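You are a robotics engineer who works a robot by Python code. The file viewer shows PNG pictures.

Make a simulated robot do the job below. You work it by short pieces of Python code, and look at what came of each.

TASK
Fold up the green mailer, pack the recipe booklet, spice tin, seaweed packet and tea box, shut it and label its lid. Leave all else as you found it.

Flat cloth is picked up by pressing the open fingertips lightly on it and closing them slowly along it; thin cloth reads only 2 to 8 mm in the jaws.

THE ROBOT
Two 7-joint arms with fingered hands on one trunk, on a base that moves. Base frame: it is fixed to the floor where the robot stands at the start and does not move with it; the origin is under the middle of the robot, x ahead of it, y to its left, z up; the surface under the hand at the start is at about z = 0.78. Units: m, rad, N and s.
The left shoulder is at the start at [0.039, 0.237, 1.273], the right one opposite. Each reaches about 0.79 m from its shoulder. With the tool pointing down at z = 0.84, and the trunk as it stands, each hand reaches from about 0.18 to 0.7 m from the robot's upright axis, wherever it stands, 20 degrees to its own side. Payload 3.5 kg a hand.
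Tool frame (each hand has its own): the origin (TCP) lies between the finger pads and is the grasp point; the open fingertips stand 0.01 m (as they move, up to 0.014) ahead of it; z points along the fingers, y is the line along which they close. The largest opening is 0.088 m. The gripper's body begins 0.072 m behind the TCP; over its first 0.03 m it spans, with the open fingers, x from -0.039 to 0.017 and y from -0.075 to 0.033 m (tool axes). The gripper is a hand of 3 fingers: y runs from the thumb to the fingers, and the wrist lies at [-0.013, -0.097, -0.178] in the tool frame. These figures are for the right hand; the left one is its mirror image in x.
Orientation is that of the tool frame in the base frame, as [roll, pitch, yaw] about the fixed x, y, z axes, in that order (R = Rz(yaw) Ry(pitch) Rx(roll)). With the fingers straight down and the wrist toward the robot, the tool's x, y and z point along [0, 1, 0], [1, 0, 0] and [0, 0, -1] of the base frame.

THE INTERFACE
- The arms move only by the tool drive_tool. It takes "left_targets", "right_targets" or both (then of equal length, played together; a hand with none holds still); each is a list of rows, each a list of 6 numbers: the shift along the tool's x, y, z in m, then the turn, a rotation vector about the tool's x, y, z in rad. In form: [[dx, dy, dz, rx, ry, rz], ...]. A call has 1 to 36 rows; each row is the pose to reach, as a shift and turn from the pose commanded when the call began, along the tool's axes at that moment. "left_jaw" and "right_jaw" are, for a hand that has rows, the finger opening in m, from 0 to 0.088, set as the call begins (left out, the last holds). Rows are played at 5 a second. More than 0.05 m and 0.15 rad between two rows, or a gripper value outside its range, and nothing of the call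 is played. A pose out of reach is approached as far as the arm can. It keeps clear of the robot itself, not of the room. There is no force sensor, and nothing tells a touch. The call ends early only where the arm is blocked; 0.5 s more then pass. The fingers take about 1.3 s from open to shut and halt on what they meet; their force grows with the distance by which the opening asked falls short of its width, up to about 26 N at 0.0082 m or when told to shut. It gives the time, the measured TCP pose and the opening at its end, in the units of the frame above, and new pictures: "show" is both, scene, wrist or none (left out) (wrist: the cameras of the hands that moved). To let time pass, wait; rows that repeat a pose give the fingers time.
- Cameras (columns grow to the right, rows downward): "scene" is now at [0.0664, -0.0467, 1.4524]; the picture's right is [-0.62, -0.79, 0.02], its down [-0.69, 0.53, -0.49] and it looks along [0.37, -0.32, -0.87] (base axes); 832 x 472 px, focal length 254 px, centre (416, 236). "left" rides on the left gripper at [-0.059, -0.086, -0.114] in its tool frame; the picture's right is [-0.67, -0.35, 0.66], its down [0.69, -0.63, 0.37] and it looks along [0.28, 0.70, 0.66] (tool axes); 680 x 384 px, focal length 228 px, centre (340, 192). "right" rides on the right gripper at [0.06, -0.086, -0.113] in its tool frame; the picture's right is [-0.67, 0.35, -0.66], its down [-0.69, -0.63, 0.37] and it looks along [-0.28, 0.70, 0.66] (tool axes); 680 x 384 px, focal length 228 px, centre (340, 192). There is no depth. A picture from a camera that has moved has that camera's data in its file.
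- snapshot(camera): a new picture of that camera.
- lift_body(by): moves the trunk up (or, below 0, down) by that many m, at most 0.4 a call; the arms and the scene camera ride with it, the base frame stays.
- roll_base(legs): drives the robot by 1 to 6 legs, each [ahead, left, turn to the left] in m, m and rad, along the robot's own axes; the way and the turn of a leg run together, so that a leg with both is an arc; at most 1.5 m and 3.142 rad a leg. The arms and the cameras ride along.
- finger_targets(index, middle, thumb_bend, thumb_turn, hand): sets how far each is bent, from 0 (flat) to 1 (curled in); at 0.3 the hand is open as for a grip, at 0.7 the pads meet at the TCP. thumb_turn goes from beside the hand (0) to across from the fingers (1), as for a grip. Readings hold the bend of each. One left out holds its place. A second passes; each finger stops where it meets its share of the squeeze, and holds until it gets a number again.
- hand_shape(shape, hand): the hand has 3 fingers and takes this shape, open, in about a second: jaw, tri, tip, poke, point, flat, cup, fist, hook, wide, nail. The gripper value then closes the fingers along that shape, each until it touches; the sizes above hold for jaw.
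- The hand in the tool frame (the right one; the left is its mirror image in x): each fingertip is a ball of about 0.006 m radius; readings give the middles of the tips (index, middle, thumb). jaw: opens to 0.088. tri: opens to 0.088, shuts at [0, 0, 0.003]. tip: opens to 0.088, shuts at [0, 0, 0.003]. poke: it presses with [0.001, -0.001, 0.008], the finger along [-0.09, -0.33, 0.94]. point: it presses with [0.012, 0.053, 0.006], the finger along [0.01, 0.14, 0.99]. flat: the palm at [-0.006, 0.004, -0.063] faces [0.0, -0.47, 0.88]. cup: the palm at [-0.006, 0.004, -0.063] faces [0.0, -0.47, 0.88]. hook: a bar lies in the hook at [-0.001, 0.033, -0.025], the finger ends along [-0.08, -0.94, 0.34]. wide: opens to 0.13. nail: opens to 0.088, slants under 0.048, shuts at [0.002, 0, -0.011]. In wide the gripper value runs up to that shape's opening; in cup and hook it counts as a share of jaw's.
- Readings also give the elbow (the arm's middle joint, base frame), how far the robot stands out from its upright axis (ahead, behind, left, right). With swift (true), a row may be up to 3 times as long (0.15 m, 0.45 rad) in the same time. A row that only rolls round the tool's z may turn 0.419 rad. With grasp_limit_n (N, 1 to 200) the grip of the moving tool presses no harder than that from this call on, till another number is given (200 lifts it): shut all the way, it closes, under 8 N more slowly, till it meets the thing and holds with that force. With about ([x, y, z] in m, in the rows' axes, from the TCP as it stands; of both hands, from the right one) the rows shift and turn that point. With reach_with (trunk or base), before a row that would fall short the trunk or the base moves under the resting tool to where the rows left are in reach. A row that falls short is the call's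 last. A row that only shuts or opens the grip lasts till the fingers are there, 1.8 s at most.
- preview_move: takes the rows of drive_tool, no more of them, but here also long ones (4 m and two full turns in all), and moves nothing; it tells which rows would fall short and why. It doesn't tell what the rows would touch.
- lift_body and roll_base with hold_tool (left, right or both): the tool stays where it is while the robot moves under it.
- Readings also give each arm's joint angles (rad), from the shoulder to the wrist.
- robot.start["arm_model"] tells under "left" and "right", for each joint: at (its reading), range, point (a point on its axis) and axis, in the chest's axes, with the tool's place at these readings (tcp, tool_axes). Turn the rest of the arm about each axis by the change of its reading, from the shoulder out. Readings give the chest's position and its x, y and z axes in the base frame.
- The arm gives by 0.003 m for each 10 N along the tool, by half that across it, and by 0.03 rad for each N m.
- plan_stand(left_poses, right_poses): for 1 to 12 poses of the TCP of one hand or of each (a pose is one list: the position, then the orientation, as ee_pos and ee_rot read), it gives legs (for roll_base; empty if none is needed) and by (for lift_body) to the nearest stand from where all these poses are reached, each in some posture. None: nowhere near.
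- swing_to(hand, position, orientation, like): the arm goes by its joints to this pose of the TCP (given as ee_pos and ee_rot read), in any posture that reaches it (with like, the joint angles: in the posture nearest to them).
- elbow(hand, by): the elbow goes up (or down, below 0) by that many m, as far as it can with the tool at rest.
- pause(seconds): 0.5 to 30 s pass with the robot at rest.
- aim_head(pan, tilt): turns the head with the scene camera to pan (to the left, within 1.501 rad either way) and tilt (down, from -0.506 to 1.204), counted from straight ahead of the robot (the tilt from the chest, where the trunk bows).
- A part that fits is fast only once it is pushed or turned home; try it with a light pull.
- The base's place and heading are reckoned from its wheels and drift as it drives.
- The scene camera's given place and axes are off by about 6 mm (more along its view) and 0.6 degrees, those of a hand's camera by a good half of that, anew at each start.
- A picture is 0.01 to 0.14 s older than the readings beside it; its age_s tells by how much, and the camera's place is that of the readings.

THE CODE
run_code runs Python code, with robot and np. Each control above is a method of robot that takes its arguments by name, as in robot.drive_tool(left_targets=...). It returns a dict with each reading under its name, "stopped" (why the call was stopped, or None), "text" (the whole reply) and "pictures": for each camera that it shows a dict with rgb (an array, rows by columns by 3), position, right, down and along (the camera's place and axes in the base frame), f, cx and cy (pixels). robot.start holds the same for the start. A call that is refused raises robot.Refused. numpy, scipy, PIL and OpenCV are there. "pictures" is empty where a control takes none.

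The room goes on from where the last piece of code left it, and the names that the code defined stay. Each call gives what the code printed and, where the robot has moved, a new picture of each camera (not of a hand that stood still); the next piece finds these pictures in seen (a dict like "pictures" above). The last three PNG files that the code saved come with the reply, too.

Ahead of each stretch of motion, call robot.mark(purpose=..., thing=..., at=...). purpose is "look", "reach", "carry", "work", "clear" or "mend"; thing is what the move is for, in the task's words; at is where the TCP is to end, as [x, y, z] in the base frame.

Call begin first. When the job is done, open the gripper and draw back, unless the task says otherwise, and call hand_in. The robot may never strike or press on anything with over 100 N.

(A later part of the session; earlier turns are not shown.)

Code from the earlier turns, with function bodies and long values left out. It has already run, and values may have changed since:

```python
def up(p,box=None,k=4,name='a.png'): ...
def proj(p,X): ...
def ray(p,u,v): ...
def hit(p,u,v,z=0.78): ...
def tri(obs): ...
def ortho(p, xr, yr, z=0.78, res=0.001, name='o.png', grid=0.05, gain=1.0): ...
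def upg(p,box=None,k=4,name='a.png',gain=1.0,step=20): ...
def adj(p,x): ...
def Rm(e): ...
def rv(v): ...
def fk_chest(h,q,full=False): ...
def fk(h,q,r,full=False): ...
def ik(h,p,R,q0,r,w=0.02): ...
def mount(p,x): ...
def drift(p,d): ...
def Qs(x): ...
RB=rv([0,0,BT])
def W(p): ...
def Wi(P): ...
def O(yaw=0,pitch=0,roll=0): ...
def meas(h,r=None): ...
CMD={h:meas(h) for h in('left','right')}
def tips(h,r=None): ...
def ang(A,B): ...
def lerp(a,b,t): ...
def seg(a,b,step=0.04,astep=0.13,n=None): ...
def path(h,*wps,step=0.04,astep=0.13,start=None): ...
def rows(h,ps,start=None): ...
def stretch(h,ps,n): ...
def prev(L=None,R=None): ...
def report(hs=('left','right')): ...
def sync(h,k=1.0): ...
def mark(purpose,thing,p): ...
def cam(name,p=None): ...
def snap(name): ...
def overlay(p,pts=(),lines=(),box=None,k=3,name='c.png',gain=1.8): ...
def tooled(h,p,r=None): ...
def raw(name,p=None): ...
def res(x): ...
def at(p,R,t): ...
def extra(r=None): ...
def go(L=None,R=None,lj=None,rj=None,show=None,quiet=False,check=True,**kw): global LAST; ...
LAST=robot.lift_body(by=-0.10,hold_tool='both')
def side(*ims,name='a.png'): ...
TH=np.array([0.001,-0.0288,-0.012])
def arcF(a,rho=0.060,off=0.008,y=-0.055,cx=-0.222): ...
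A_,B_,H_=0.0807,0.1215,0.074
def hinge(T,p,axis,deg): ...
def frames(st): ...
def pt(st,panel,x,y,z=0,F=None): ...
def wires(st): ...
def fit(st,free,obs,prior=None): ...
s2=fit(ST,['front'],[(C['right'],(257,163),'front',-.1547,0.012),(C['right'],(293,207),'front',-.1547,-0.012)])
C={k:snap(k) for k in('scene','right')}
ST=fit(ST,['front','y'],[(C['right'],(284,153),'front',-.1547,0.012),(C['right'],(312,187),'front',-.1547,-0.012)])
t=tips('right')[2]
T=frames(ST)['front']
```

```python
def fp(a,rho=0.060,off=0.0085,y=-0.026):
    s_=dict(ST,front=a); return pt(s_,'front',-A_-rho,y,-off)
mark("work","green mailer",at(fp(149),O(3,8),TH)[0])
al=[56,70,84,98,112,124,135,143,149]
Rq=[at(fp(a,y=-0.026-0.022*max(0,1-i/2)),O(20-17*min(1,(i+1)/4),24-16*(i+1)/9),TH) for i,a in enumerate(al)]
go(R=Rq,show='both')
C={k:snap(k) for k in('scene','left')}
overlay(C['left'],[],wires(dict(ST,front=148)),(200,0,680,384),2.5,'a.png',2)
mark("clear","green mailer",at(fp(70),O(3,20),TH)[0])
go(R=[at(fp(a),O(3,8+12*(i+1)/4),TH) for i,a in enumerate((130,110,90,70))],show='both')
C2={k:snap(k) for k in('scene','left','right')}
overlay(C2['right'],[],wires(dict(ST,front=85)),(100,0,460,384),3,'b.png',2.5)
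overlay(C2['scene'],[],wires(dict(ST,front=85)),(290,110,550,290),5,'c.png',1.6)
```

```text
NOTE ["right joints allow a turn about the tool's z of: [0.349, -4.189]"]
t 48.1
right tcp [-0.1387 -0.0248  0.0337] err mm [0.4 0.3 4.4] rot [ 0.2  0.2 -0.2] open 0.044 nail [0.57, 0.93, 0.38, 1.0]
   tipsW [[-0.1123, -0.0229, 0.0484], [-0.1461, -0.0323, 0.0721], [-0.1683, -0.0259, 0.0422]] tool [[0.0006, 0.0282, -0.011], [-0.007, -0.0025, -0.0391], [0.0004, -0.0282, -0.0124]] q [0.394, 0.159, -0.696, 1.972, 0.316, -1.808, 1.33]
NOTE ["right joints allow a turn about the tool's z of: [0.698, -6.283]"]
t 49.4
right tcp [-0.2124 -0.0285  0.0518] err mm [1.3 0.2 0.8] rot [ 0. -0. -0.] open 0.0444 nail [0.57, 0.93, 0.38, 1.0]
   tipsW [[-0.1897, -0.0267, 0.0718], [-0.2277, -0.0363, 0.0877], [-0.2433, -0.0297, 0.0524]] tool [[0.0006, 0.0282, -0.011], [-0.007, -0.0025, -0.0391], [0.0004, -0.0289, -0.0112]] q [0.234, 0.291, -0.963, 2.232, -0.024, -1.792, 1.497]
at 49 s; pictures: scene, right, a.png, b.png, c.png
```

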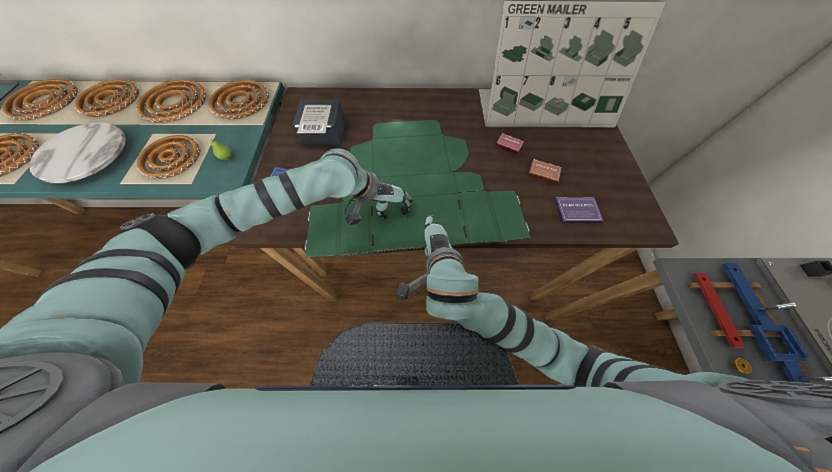

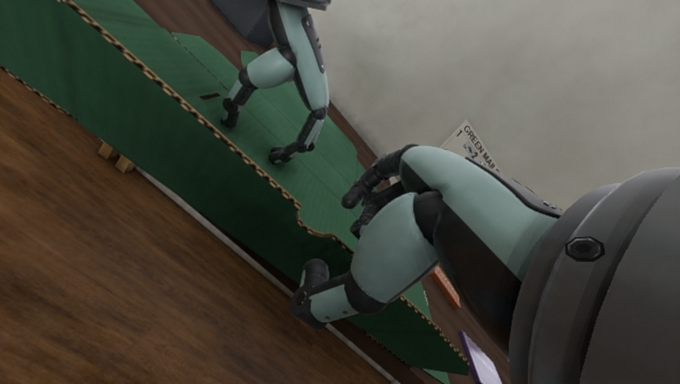

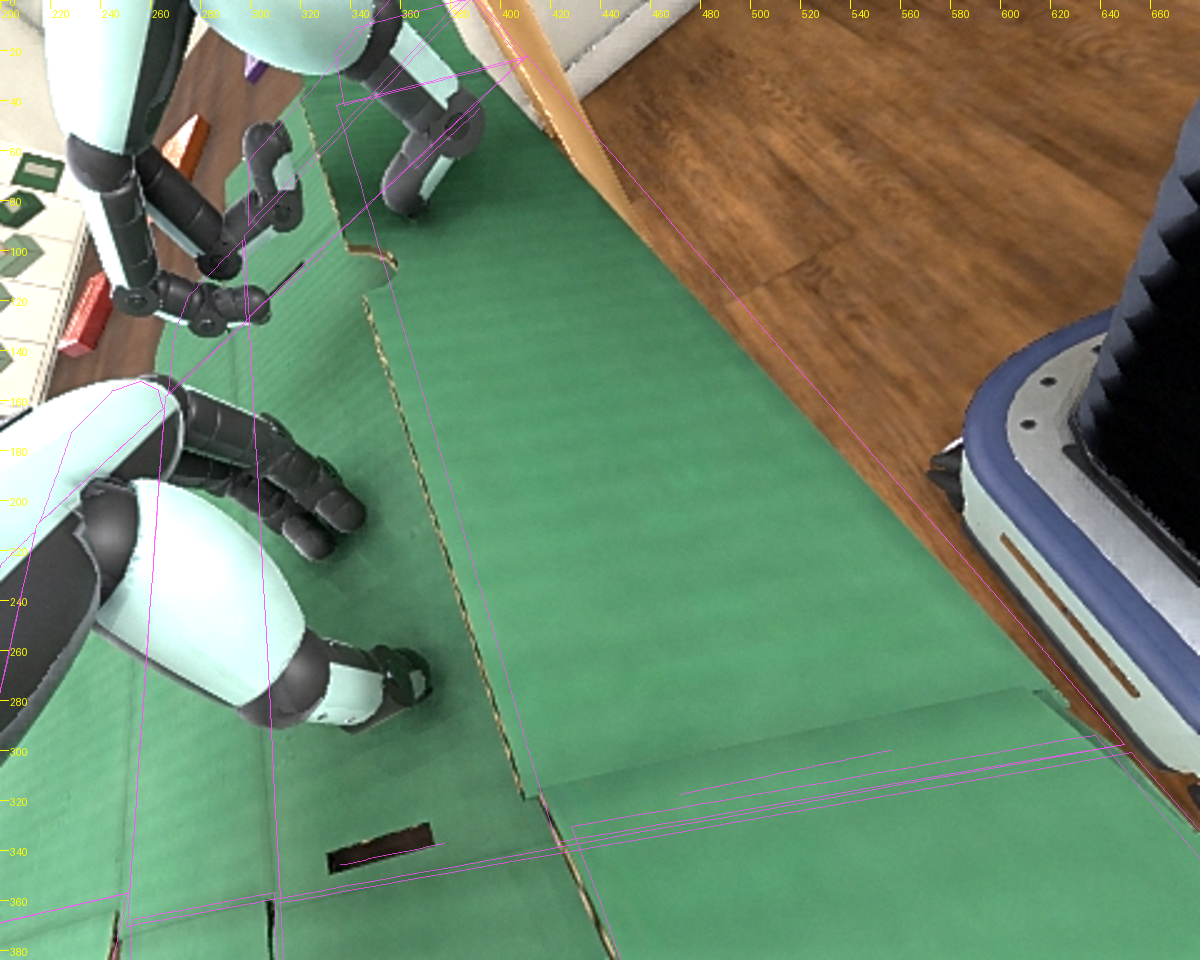

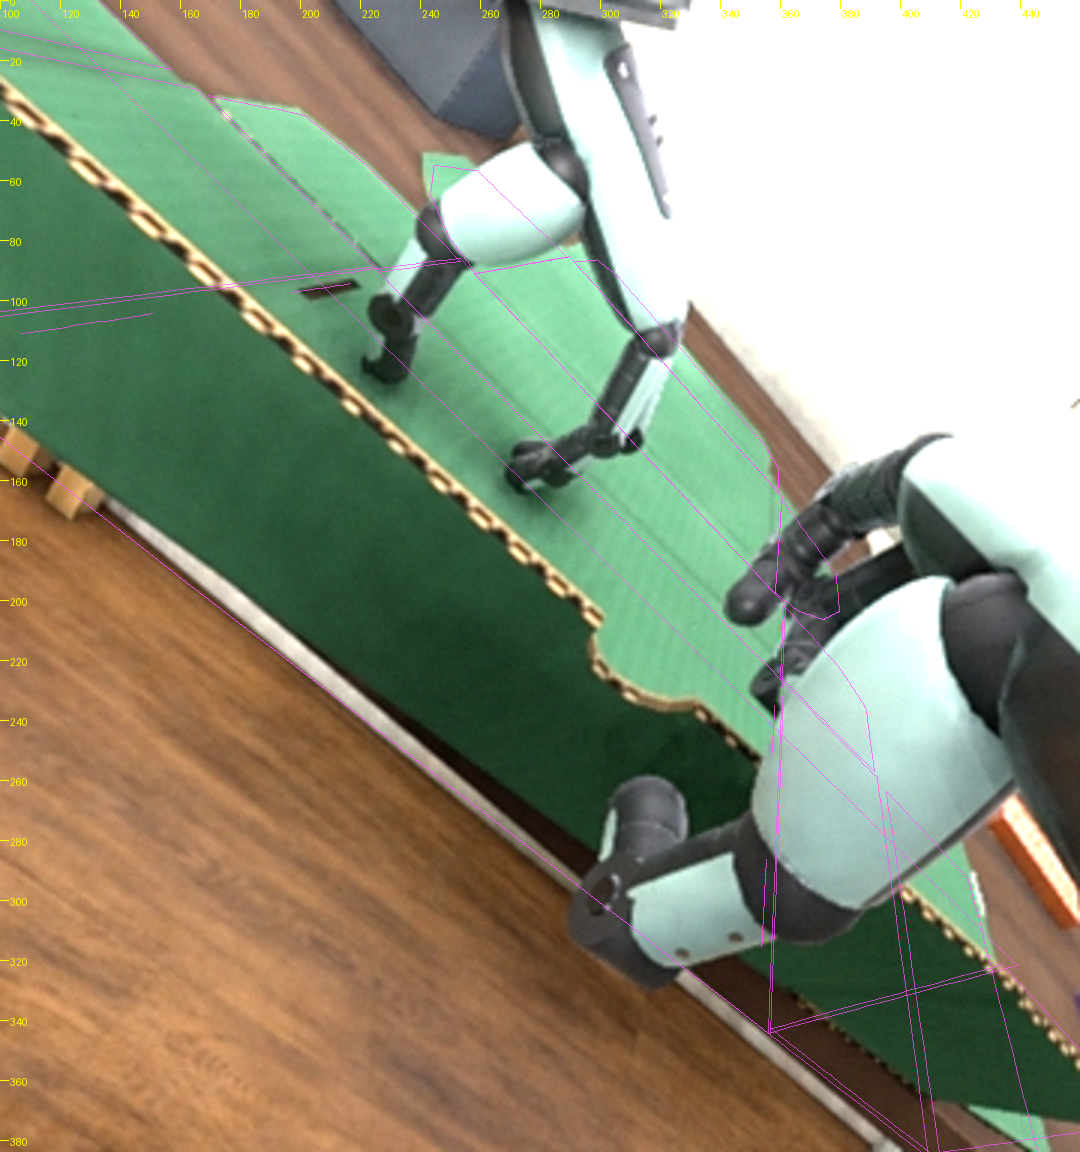

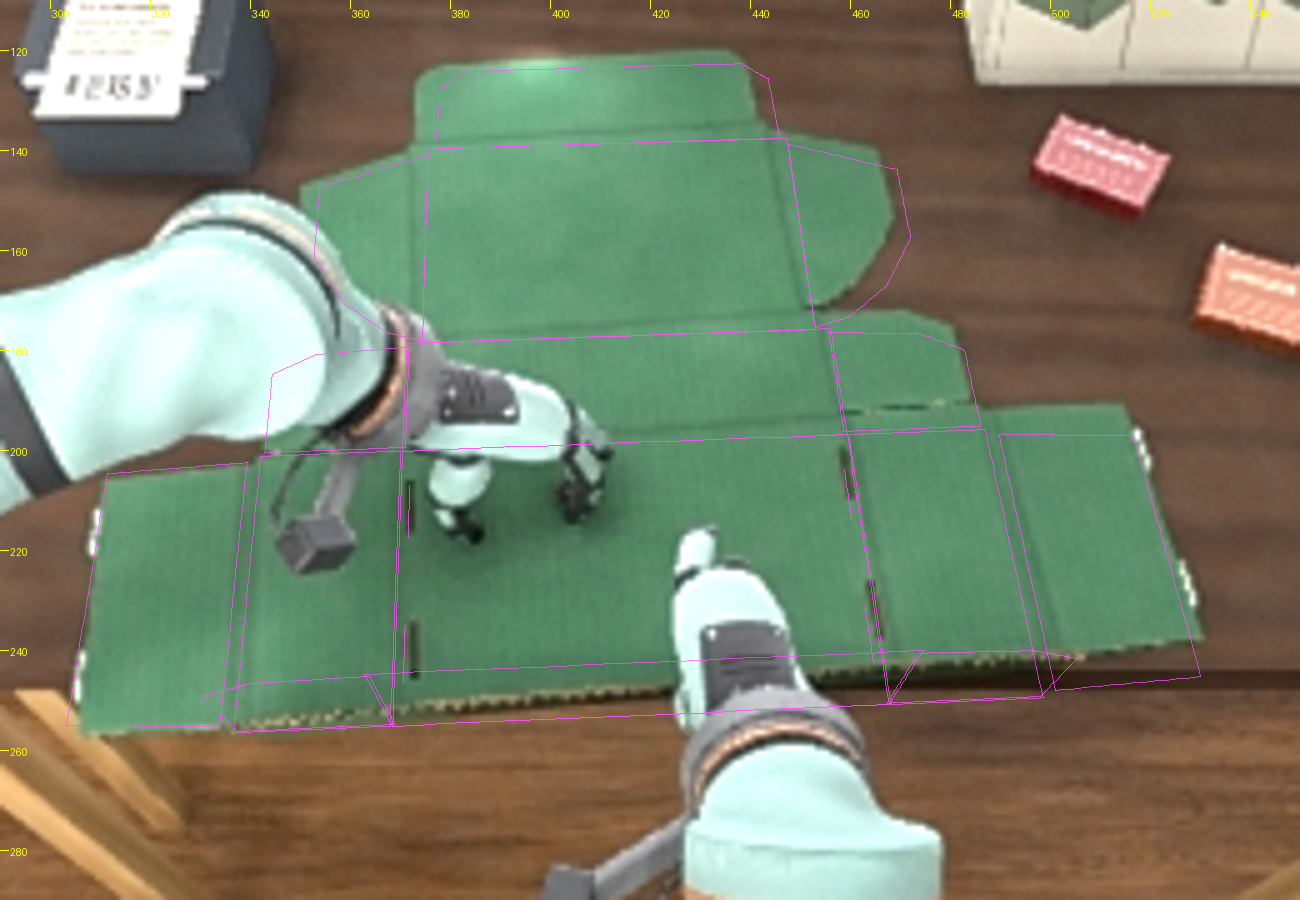

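```python
c=C2['scene']
ob=[(c,(290+766/5,110+131/5),'lid',.308,-.1125),(c,(290+411/5,110+145/5),'lid',.308,.1125),(c,(290+1125/5,110+405/5),'iR',.073,-.279),(c,(290+1203/5,110+638/5),'iR',-.073,-.279),(c,(290+82/5,110+736/5),'iL',-.073,.279),(c,(290+878/5,110+148/5),'dR',.278,-.178),(c,(290+300/5,110+186/5),'dL',.278,.178),
    (c,(290+414/5,110+650/5),'base',-.042,.117),(c,(290+846/5,110+473/5),'base',.042,-.117)]
ST=fit(ST,['x','y','yaw'],ob)
s_max=fit(dict(ST,front=140),['front'],[(C['left'],(200+524/2.5,797/2.5),'front',-.1547,B_),(C['left'],(200+347/2.5,247/2.5),'front',-.1547,-.012),(C['left'],(200+363/2.5,297/2.5),'front',-.1547,.012)])
s_=fit(dict(ST,front=70),['front','y'],[(C2['right'],(100+603/3,617/3),'front',-.1547,.012),(C2['right'],(100+700/3,703/3),'front',-.1547,-.012)])
ST['front']=s_['front']
t=tips('right')[2]; T=frames(ST)['front']; print(T[0].T@(t-T[1]))
overlay(C['left'],[],wires(s_max),(200,0,680,384),2.5,'a.png',2)
overlay(C2['right'],[],wires(ST),(0,0,480,384),2.5,'b.png',2.5)
```

```text
{'x': -0.129, 'y': -0.0008, 'yaw': 5.5443} res [ 0.1 -1.3 -0.2  0.4 -0.2 -0.1 -0.  -0.  -0.5 -0.1 -0.2  0.7  0.7  0.7  0.2 -0.1  0.2  0.1]
{'front': 140.1719} res [8.2 1.4 4.3 1.4 5.  2.2]
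{'front': 72.7607, 'y': -0.0006} res [-0.3 -0.4  0.4  0.4]
[-0.1424 -0.0177 -0.0184]
at 49 s; pictures: a.png, b.png
```

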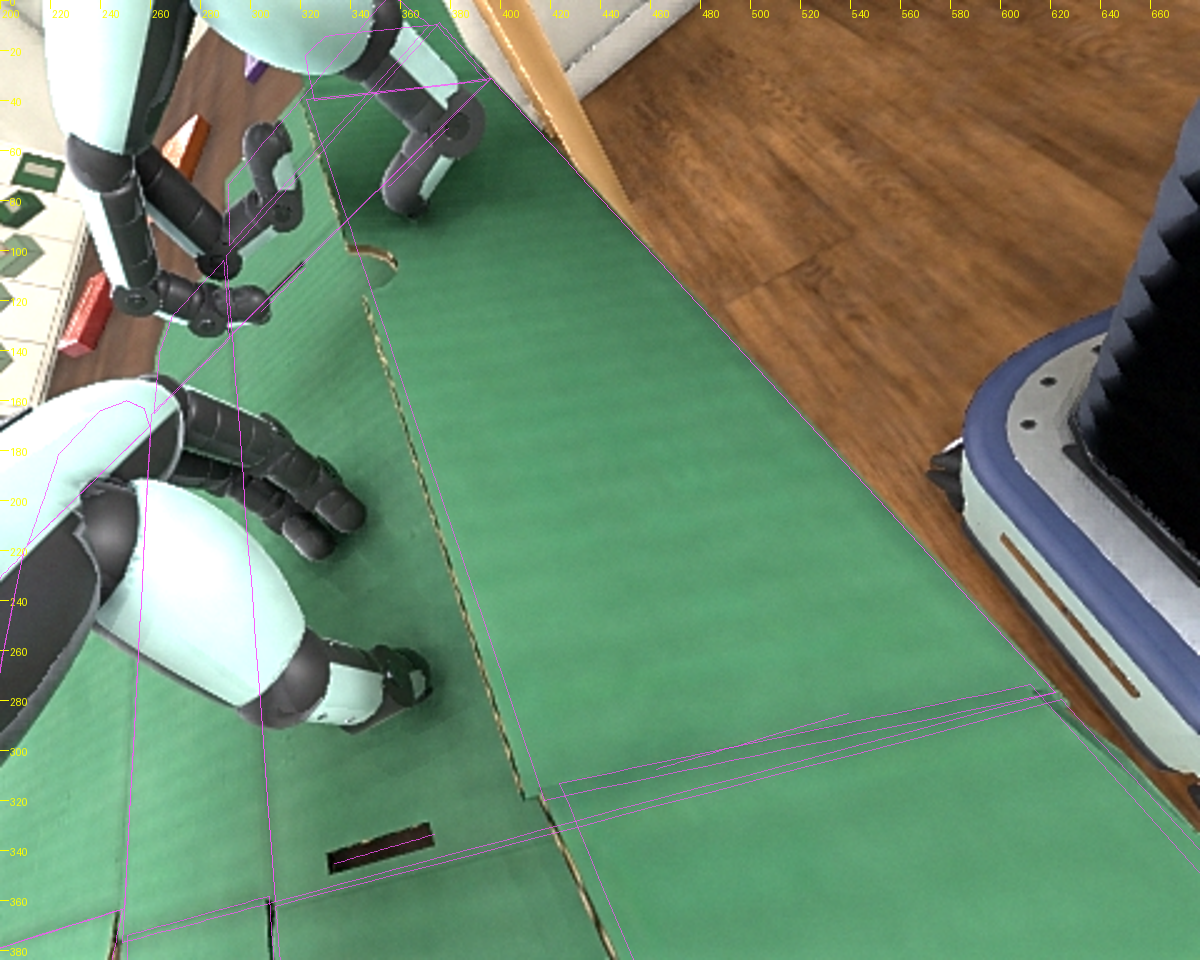

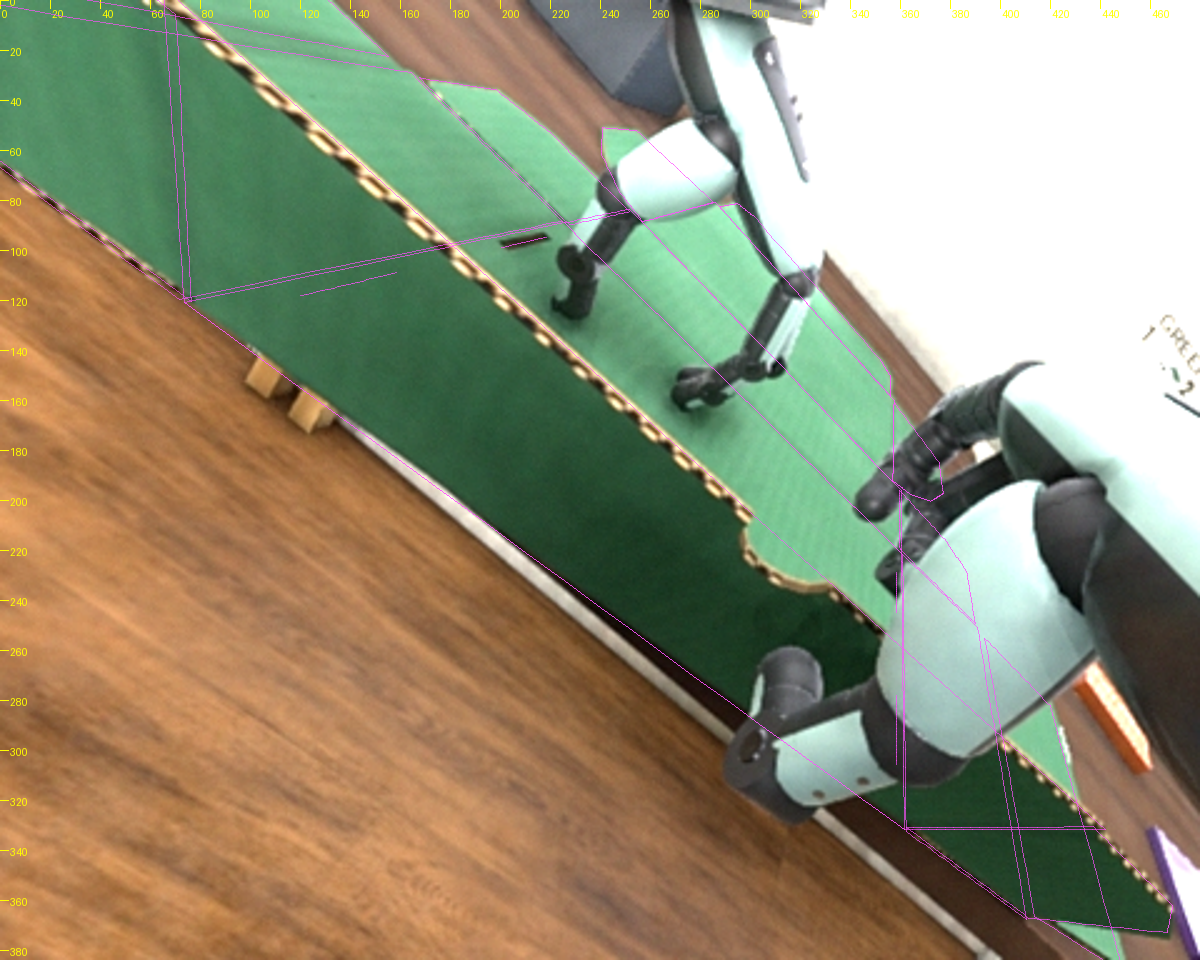

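```python
def ikW(h,p,R,q0=None,dx=0):
    q0=np.array(LAST[h+'_joint angles']) if q0 is None else q0
    return ik(h,W(np.array(p)-[dx,0,0]),RB@R,q0,LAST)
def shoulder(h):
    return Wi(fk(h,LAST[h+'_joint angles'],LAST,True)[2][1])
print(shoulder('left'),Wi(LAST['chest position']))
FT=np.array([0,0.089,-0.016])
sg=dict(ST,x=-0.148,y=0,yaw=0)
for dx in(0,0.04,0.07):
  for a,yaw,pi in((10,-70,8),(10,-80,8),(10,-90,8),(60,-90,8),(90,-95,5),(90,-105,5),(135,-100,0),(135,-90,0)):
    R=O(yaw,pi); p=at(pt(dict(sg,back=a),'back',A_+0.058,0.10,-0.009),R,FT)[0]
    q,e,er=ikW('left',p,R,dx=dx); print(dx,a,yaw,np.round(q,2),round(e,4),round(er,3))
```

```text
[-0.5171  0.2467  0.3804] [-0.5707  0.006   0.3792]
0 10 -70 [ 0.74  0.68 -0.68  1.21  1.88 -1.08 -0.77] 0.0 0.0
0 10 -80 [ 0.83  0.59 -0.62  0.96  2.02 -1.32 -0.98] 0.0001 0.0
0 10 -90 [ 0.99  0.46 -0.55  0.59  2.09 -1.56 -1.2 ] 0.0001 0.001
0 60 -90 [ 0.9   0.64 -0.62  1.01  2.14 -1.53 -0.95] 0.0 0.0
0 90 -95 [ 0.9   0.71 -0.68  1.16  2.17 -1.57 -0.89] 0.0 0.0
0 90 -105 [ 1.    0.6  -0.66  0.91  2.24 -1.78 -1.02] 0.0001 0.0
0 135 -100 [ 0.87  0.8  -0.78  1.36  2.14 -1.53 -0.83] 0.0 0.0
0 135 -90 [ 0.81  0.88 -0.79  1.53  2.03 -1.35 -0.68] 0.0 0.0
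0.04 10 -70 [ 0.65  0.78 -0.73  1.42  1.83 -1.   -0.68] 0.0 0.0
0.04 10 -80 [ 0.72  0.7  -0.66  1.23  1.99 -1.23 -0.88] 0.0 0.0
0.04 10 -90 [ 0.82  0.6  -0.62  0.99  2.1  -1.46 -1.05] 0.0 0.0
0.04 60 -90 [ 0.78  0.74 -0.66  1.28  2.13 -1.43 -0.87] 0.0 0.0
0.04 90 -95 [ 0.8   0.81 -0.71  1.4   2.15 -1.47 -0.82] 0.0 0.0
0.04 90 -105 [ 0.89  0.72 -0.71  1.21  2.25 -1.68 -0.94] 0.0 0.0
0.04 135 -100 [ 0.8   0.9  -0.81  1.57  2.1  -1.44 -0.77] 0.0 0.0
0.04 135 -90 [ 0.74  0.98 -0.82  1.72  1.98 -1.26 -0.62] 0.0 0.0
0.07 10 -70 [ 0.59  0.85 -0.76  1.56  1.78 -0.93 -0.63] 0.0 0.0
0.07 10 -80 [ 0.65  0.77 -0.68  1.39  1.95 -1.17 -0.83] 0.0 0.0
0.07 10 -90 [ 0.73  0.68 -0.65  1.19  2.08 -1.39 -0.98] 0.0 0.0
0.07 60 -90 [ 0.71  0.82 -0.67  1.44  2.1  -1.36 -0.83] 0.0 0.0
0.07 90 -95 [ 0.74  0.89 -0.73  1.55  2.13 -1.4  -0.78] 0.0 0.0
0.07 90 -105 [ 0.83  0.8  -0.73  1.38  2.23 -1.6  -0.9 ] 0.0 0.0
0.07 135 -100 [ 0.75  0.96 -0.82  1.71  2.07 -1.37 -0.74] 0.0 0.0
0.07 135 -90 [ 0.69  1.05 -0.84  1.85  1.93 -1.19 -0.58] 0.0 0.0
at 49 s; pictures: none, as the robot has not moved
```

```python
mark("reach","green mailer",pt(ST,'front',-A_-0.047,0,-0.001))
LAST=robot.hand_shape(shape='jaw',hand='right')
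Rg=O(5.5,17); pg=pt(ST,'front',-A_-0.047,0,-0.001)
Lp=path('left',((-0.108,0.065,0.04),None),((-0.06,0.2,0.08),O(-76,4)),((-0.028,0.31,0.06),O(-80,8)))
Rq=path('right',(pg,Rg),step=0.01)
Rq=[CMD['right']]*2+stretch('right',Rq,len(Lp)-2)
go(L=Lp,R=Rq,rj=0.04)
LAST=robot.hand_shape(shape='flat',hand='left'); report(['left'])
go(R=[CMD['right']],rj=0.0,show='both')
```

```text
NOTE ["left joints allow a turn about the tool's z of: [0.698, -0.873]", "right joints allow a turn about the tool's z of: [0.524, -6.283]"]
t 52.9
left tcp [-0.0287  0.3118  0.0603] err mm [-0.7  1.8  0.3] rot [-0.2 -0.1  0. ] open 0.0403 jaw [0.51, 0.52, 0.51, 1.0]
   tipsW [[-0.029, 0.2852, 0.0617], [-0.0141, 0.2869, 0.0607], [-0.0335, 0.3374, 0.0544]] tool [[-0.0049, 0.0261, 0.0024], [0.0101, 0.0268, 0.0035], [-0.0003, -0.0266, 0.0021]] q [0.869, 0.948, -0.675, 1.063, 2.391, -1.494, -0.983]
right tcp [-0.2245 -0.0088  0.0427] err mm [-0.4  1.2 -0.9] rot [-0.  -0.2 -0. ] open 0.04 jaw [0.52, 0.52, 0.51, 1.0]
   tipsW [[-0.1996, -0.0016, 0.0478], [-0.199, -0.0149, 0.0468], [-0.249, -0.0117, 0.0329]] tool [[0.0048, 0.0258, 0.0027], [-0.0085, 0.0249, 0.0034], [-0.0005, -0.0265, 0.002]] q [0.23, 0.248, -0.981, 2.211, 0.01, -1.803, 1.464]
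left tcp [-0.0288  0.3116  0.0605] err mm [-0.8  1.6  0.5] rot [-0.1 -0.1  0. ] open 0.0806 flat [0.02, 0.02, 0.33, 0.12]
   tipsW [[-0.0256, 0.2358, 0.0898], [-0.005, 0.23, 0.0872], [-0.0611, 0.2667, 0.1042]] tool [[-0.0101, 0.0786, -0.0184], [0.0092, 0.0874, -0.0145], [-0.0396, 0.0444, -0.0379]] q [0.869, 0.948, -0.675, 1.065, 2.391, -1.494, -0.981]
NOTE ["right joints allow a turn about the tool's z of: [0.524, -6.283]"]
t 56.2
right tcp [-0.2224 -0.0106  0.0424] err mm [ 1.8 -0.6 -1.2] rot [-0.1 -0.2  0.1] open 0.0 jaw [0.72, 0.71, 0.68, 1.0]
   tipsW [[-0.2206, -0.007, 0.0403], [-0.2176, -0.0204, 0.0393], [-0.2283, -0.0115, 0.0379]] tool [[0.0034, 0.0014, 0.0026], [-0.0102, 0.0027, 0.0041], [-0.0003, -0.007, 0.0025]] q [0.229, 0.253, -0.981, 2.213, 0.01, -1.799, 1.464]
at 56 s; pictures: scene, right, left
```

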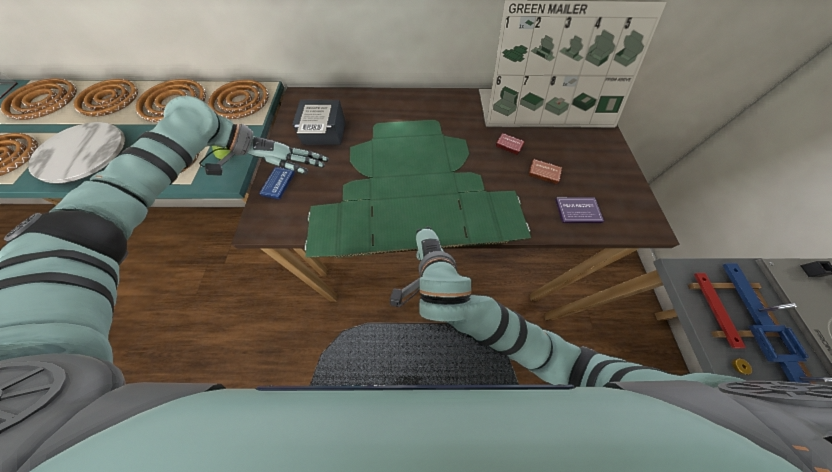

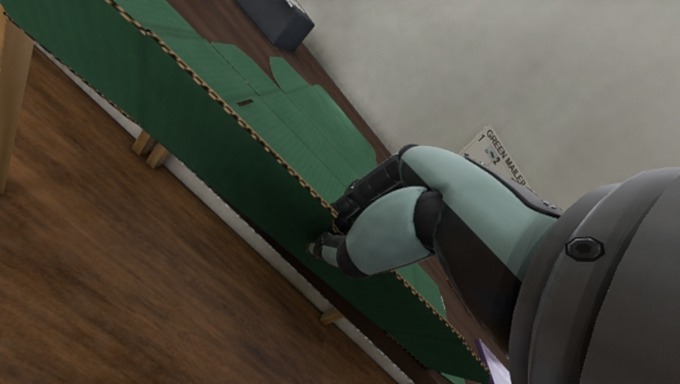

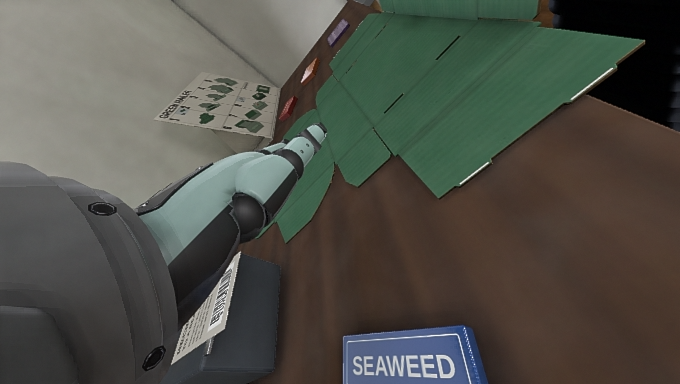

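```python
tgt=dict(ST,x=-0.148,y=0.0,yaw=0.0)
pg2=pt(tgt,'front',-A_-0.047,0,-0.001)
mark("work","green mailer",pg2+[0,0,0.08])
go(R=path('right',(pg+[-0.003,0.001,0.015],O(4.5,17),0.015),(pg2+[0,0,0.08],O(0,17),0.02)),show='both')
C={k:snap(k) for k in('scene','left','right')}
s_=dict(tgt,z=-0.001+0.064,tilt=11,front=62,back=5,lid=5)
overlay(C['left'],[],wires(s_),(250,0,680,300),3,'a.png',2)
overlay(C['scene'],[],wires(s_),(270,100,570,290),4.5,'b.png',1.6)
```

```text
NOTE ["right joints allow a turn about the tool's z of: [0.175, -6.283]"]
t 57.9
right tcp [-0.2424 -0.0013  0.1246] err mm [ 1.2 -1.3  1. ] rot [-0.1  0.1  0.1] open 0.0 jaw [0.72, 0.71, 0.68, 1.0]
   tipsW [[-0.2398, 0.0037, 0.1233], [-0.2385, -0.0104, 0.1217], [-0.2483, -0.0017, 0.1202]] tool [[0.005, 0.0021, 0.002], [-0.0091, 0.0028, 0.0039], [-0.0003, -0.007, 0.0025]] q [0.183, -0.017, -0.962, 2.349, -0.002, -2.147, 1.384]
at 58 s; pictures: scene, right, a.png, b.png
```

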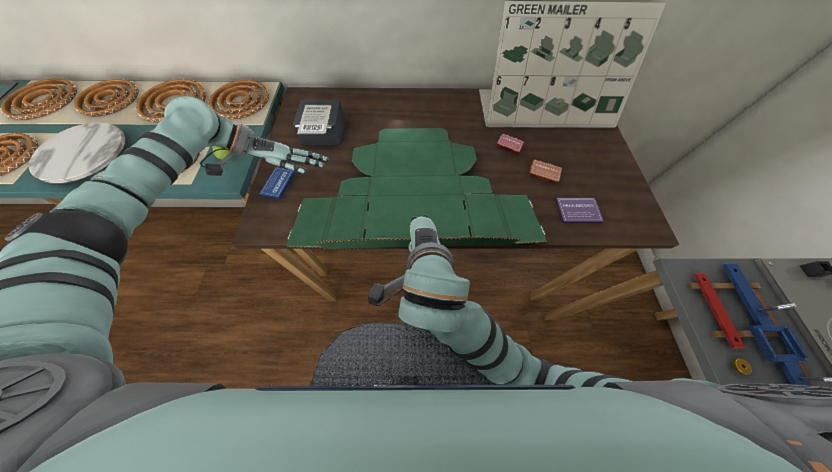

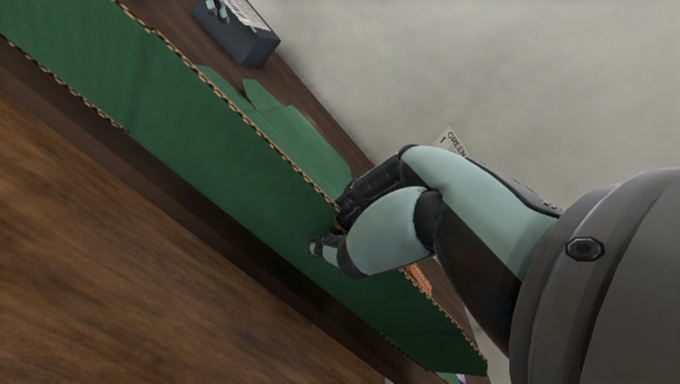

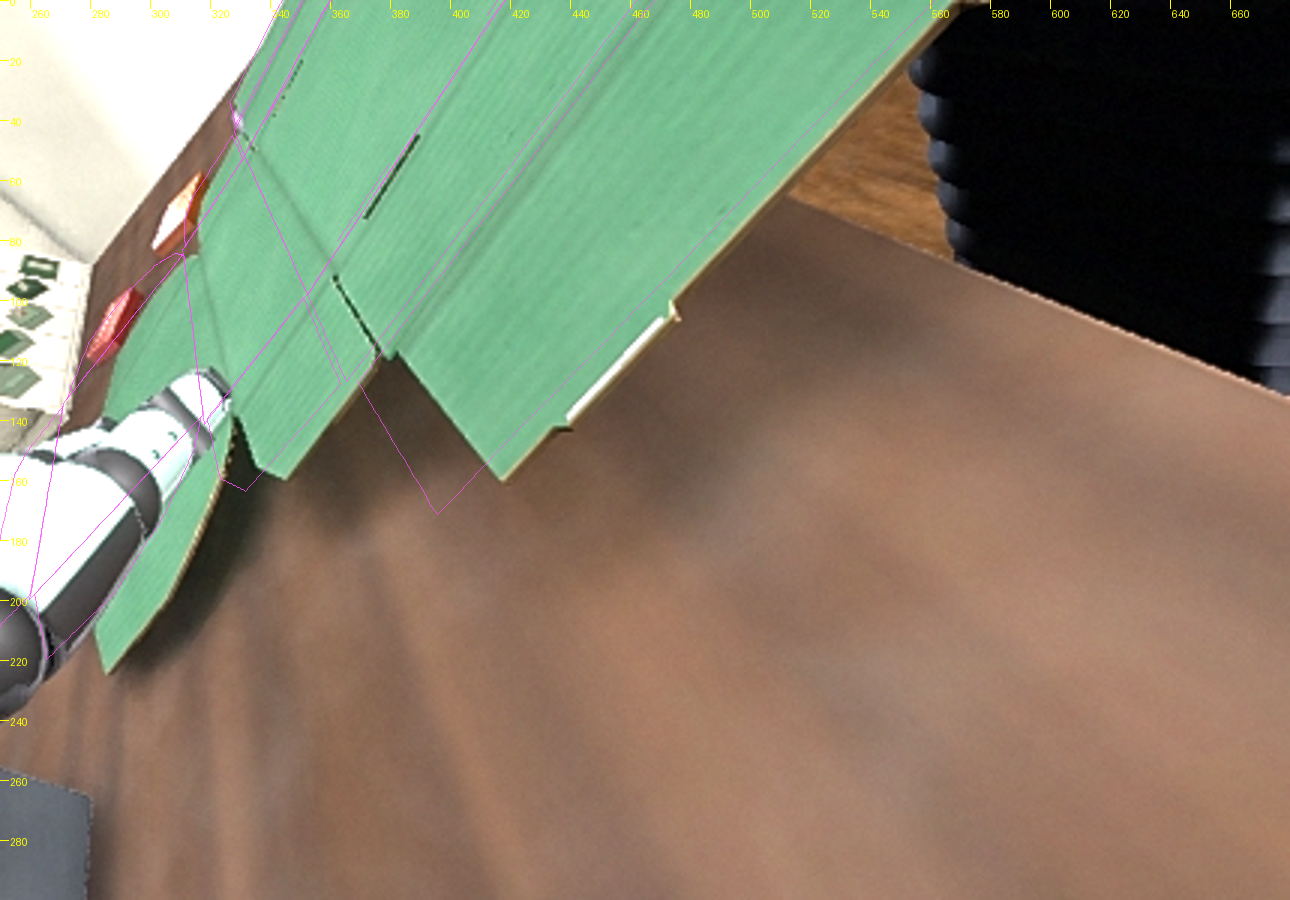

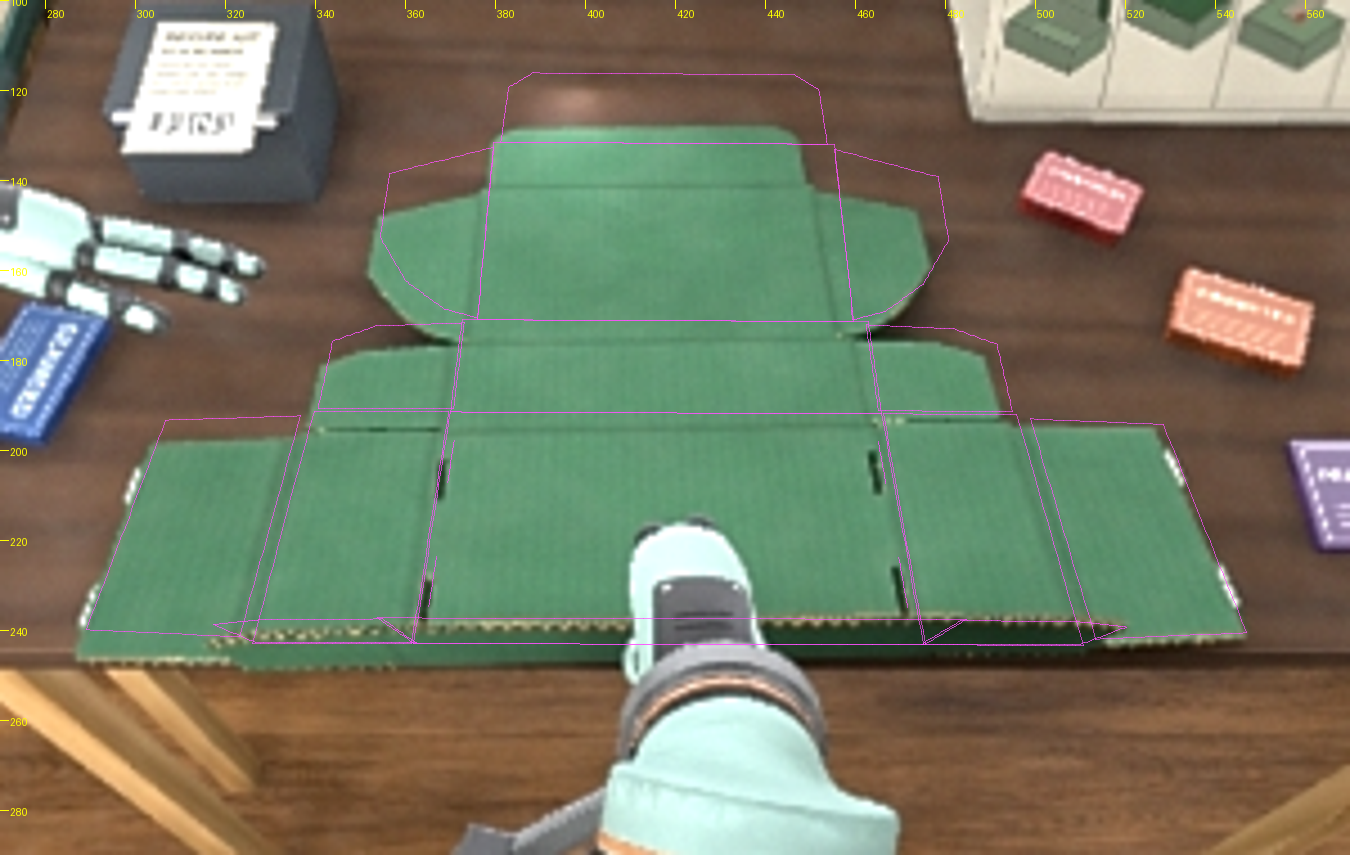

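```python
c=C['scene']; l=C['left']
def U(box,k): return lambda x,y:(box[0]+x/k,box[1]+y/k)
u=U((270,100),4.5); v=U((250,0),3)
ob=[(c,u(812,186),'lid',.308,-.1125),(c,u(482,189),'lid',.308,.1125),(c,u(917,210),'dR',.278,-.178),(c,u(376,216),'dL',.278,.178),
(c,u(985,355),'eBR',.136,-.196),(c,u(320,365),'eBL',.136,.196),(c,u(1158,428),'iR',.073,-.279),(c,u(1246,634),'iR',-.073,-.279),(c,u(152,442),'iL',.073,.279),(c,u(76,658),'iL',-.073,.279),
(c,u(441,479),'base',.042,.117),(c,u(875,472),'base',.042,-.117),
(l,v(502,481),'iL',.073,.279),(l,v(284,479),'eBL',.136,.196),(l,v(106,673),'dL',.278,.178),(l,v(334,276),'base',A_,B_),(l,v(392,177),'base',.042,.117),(l,v(388,359),'sL',A_,.198)]
s_=fit(s_,['x','y','z','yaw','tilt','roll','back','lid','sL','sR'],ob)
for k in (('back',A_,B_),('back',.1547,B_),('eBL',.136,.196),('eBL',.083,.196),('lid',.308,0),('tuck',.377,0),('iL',.073,.279),('dL',.222,.178),('base',-A_,0)): print(k,pt(s_,*k))
```

```text
{'x': -0.1578, 'y': 0.0031, 'z': 0.0638, 'yaw': 1.4341, 'tilt': 12.0413, 'roll': -0.1139, 'back': 3.5049, 'lid': -0.7525, 'sL': 0.4557, 'sR': 0.1913} res [ 0.4 -0.1 -0.2  0.2  0.   0.1  0.6  0.5  0.3 -0.  -0.1  0.2 -0.4  0.   0.4  0.1 -0.2  0.7 -0.6  0.1  0.1  0.4  0.2  0.2  0.3  0.1 -0.1  0.2 -0.4  0.4  0.1
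 -0.1 -0.2  0.8 -0.7 -0.7]
('back', 0.0807, 0.1215) [-0.082   0.1265  0.0467]
('back', 0.1547, 0.1215) [-0.0088  0.1284  0.0357]
('eBL', 0.136, 0.196) [-0.0292  0.2024  0.0384]
('eBL', 0.083, 0.196) [-0.0816  0.2011  0.0462]
('lid', 0.308, 0) [0.1455 0.0107 0.0112]
('tuck', 0.377, 0) [0.2136 0.0124 0.0001]
('iL', 0.073, 0.279) [-0.0933  0.2838  0.0492]
('dL', 0.222, 0.178) [0.0561 0.1865 0.0248]
('base', -0.0807, 0) [-0.2367  0.0011  0.0806]
at 58 s; pictures: none, as the robot has not moved
```

```python
ST2=s_
mark("reach","green mailer",(-0.022,0.19,-0.015))
LAST=robot.finger_targets(thumb_bend=0.9,thumb_turn=0.15,hand='left'); print(extra()); report(['left'])
C={k:snap(k) for k in('scene','left','right')}
side(upg(C['scene'],(190,120,340,200),5,None,1.5),upg(C['left'],(140,90,400,300),3,None,1.8))
```

```text
[]
left tcp [-0.0288  0.3115  0.0603] err mm [-0.8  1.5  0.3] rot [-0.1 -0.1  0. ] open 0.0449 fingers [0.0, 0.0, 0.94, 0.15]
   tipsW [[-0.0254, 0.2349, 0.0911], [-0.0049, 0.229, 0.0889], [-0.0657, 0.2776, 0.1025]] tool [[-0.01, 0.0796, -0.0198], [0.0091, 0.0886, -0.0162], [-0.0422, 0.0326, -0.038]] q [0.869, 0.946, -0.677, 1.061, 2.389, -1.494, -0.983]
at 59 s; pictures: scene, left, a.png
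```

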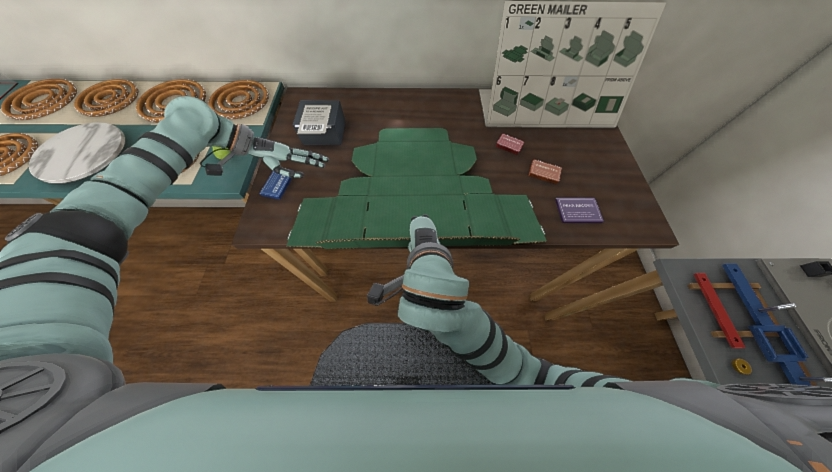

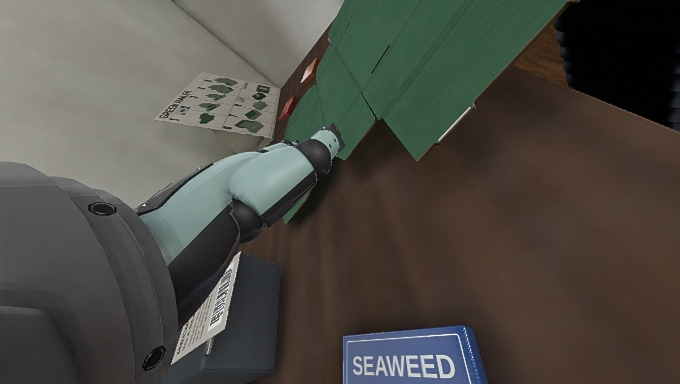

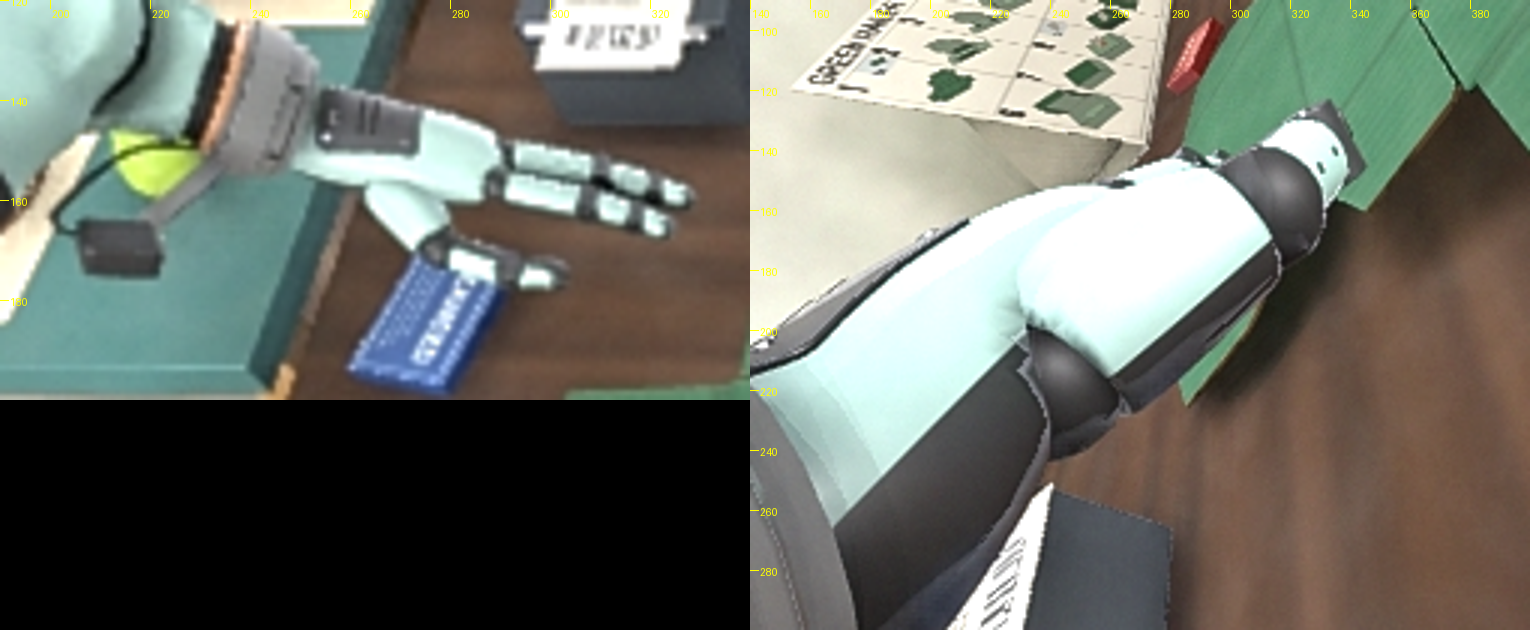

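```python
sync('left',0.6); sync('right',0.5)
LI=np.array([-0.010,0.0796,-0.0198]); LT=np.array([-0.0422,0.0326,-0.038])
Rl=O(-88,10)
mark("reach","green mailer",at((-0.024,0.104,0.012),Rl,LI)[0])
Lp=[at(p,R,LI) for p,R in (((-0.025,0.234,0.06),O(-83,9)),((-0.024,0.232,0.03),O(-86,10)),((-0.024,0.222,0.014),Rl),((-0.024,0.195,0.012),Rl),((-0.024,0.165,0.012),Rl),((-0.024,0.14,0.012),Rl),((-0.024,0.12,0.012),Rl),((-0.024,0.104,0.012),Rl))]
Lp+=[Lp[-1]]*2
p0=CMD['right'][0]; 
Rq=[CMD['right']]*4+[(p0+[0.004*t,0,-0.082*t],O(-1*t,17)) for t in(0.1,0.25,0.45,0.65,0.85,1.0)]
go(L=Lp,R=Rq,show='both')
C={k:snap(k) for k in('scene','left','right')}
upg(C['scene'],(230,100,570,290),4,'a.png',1.6)
```

```text
NOTE ["left joints allow a turn about the tool's z of: [0.175, -0.698]", "right joints allow a turn about the tool's z of: [0.349, -6.283]"]
t 61.3
left tcp [-0.0154  0.18   -0.0237] err mm [ 1.2  0.7 -2.4] rot [-0.1  0.2  0.1] open 0.0561 fingers [0.0, 0.0, 0.84, 0.2]
   tipsW [[-0.0225, 0.1047, 0.0097], [-0.0031, 0.0959, 0.0077], [-0.0639, 0.1608, 0.0185]] tool [[-0.01, 0.0796, -0.0198], [0.0091, 0.0886, -0.0162], [-0.0494, 0.0244, -0.0383]] q [0.965, 0.578, -0.789, 0.77, 2.285, -1.393, -1.176]
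right tcp [-0.2388 -0.002   0.041 ] err mm [ 0.1 -1.6 -1.2] rot [ 0.1 -0.2  0.1] open 0.0 jaw [0.71, 0.71, 0.68, 1.0]
   tipsW [[-0.2347, 0.0015, 0.0402], [-0.2364, -0.0113, 0.0384], [-0.2454, -0.0004, 0.0375]] tool [[0.0036, 0.0036, 0.002], [-0.0092, 0.0016, 0.0032], [0.0015, -0.0074, 0.0014]] q [0.182, 0.159, -1.031, 2.173, -0.091, -1.902, 1.566]
at 61 s; pictures: scene, right, left, a.png
```

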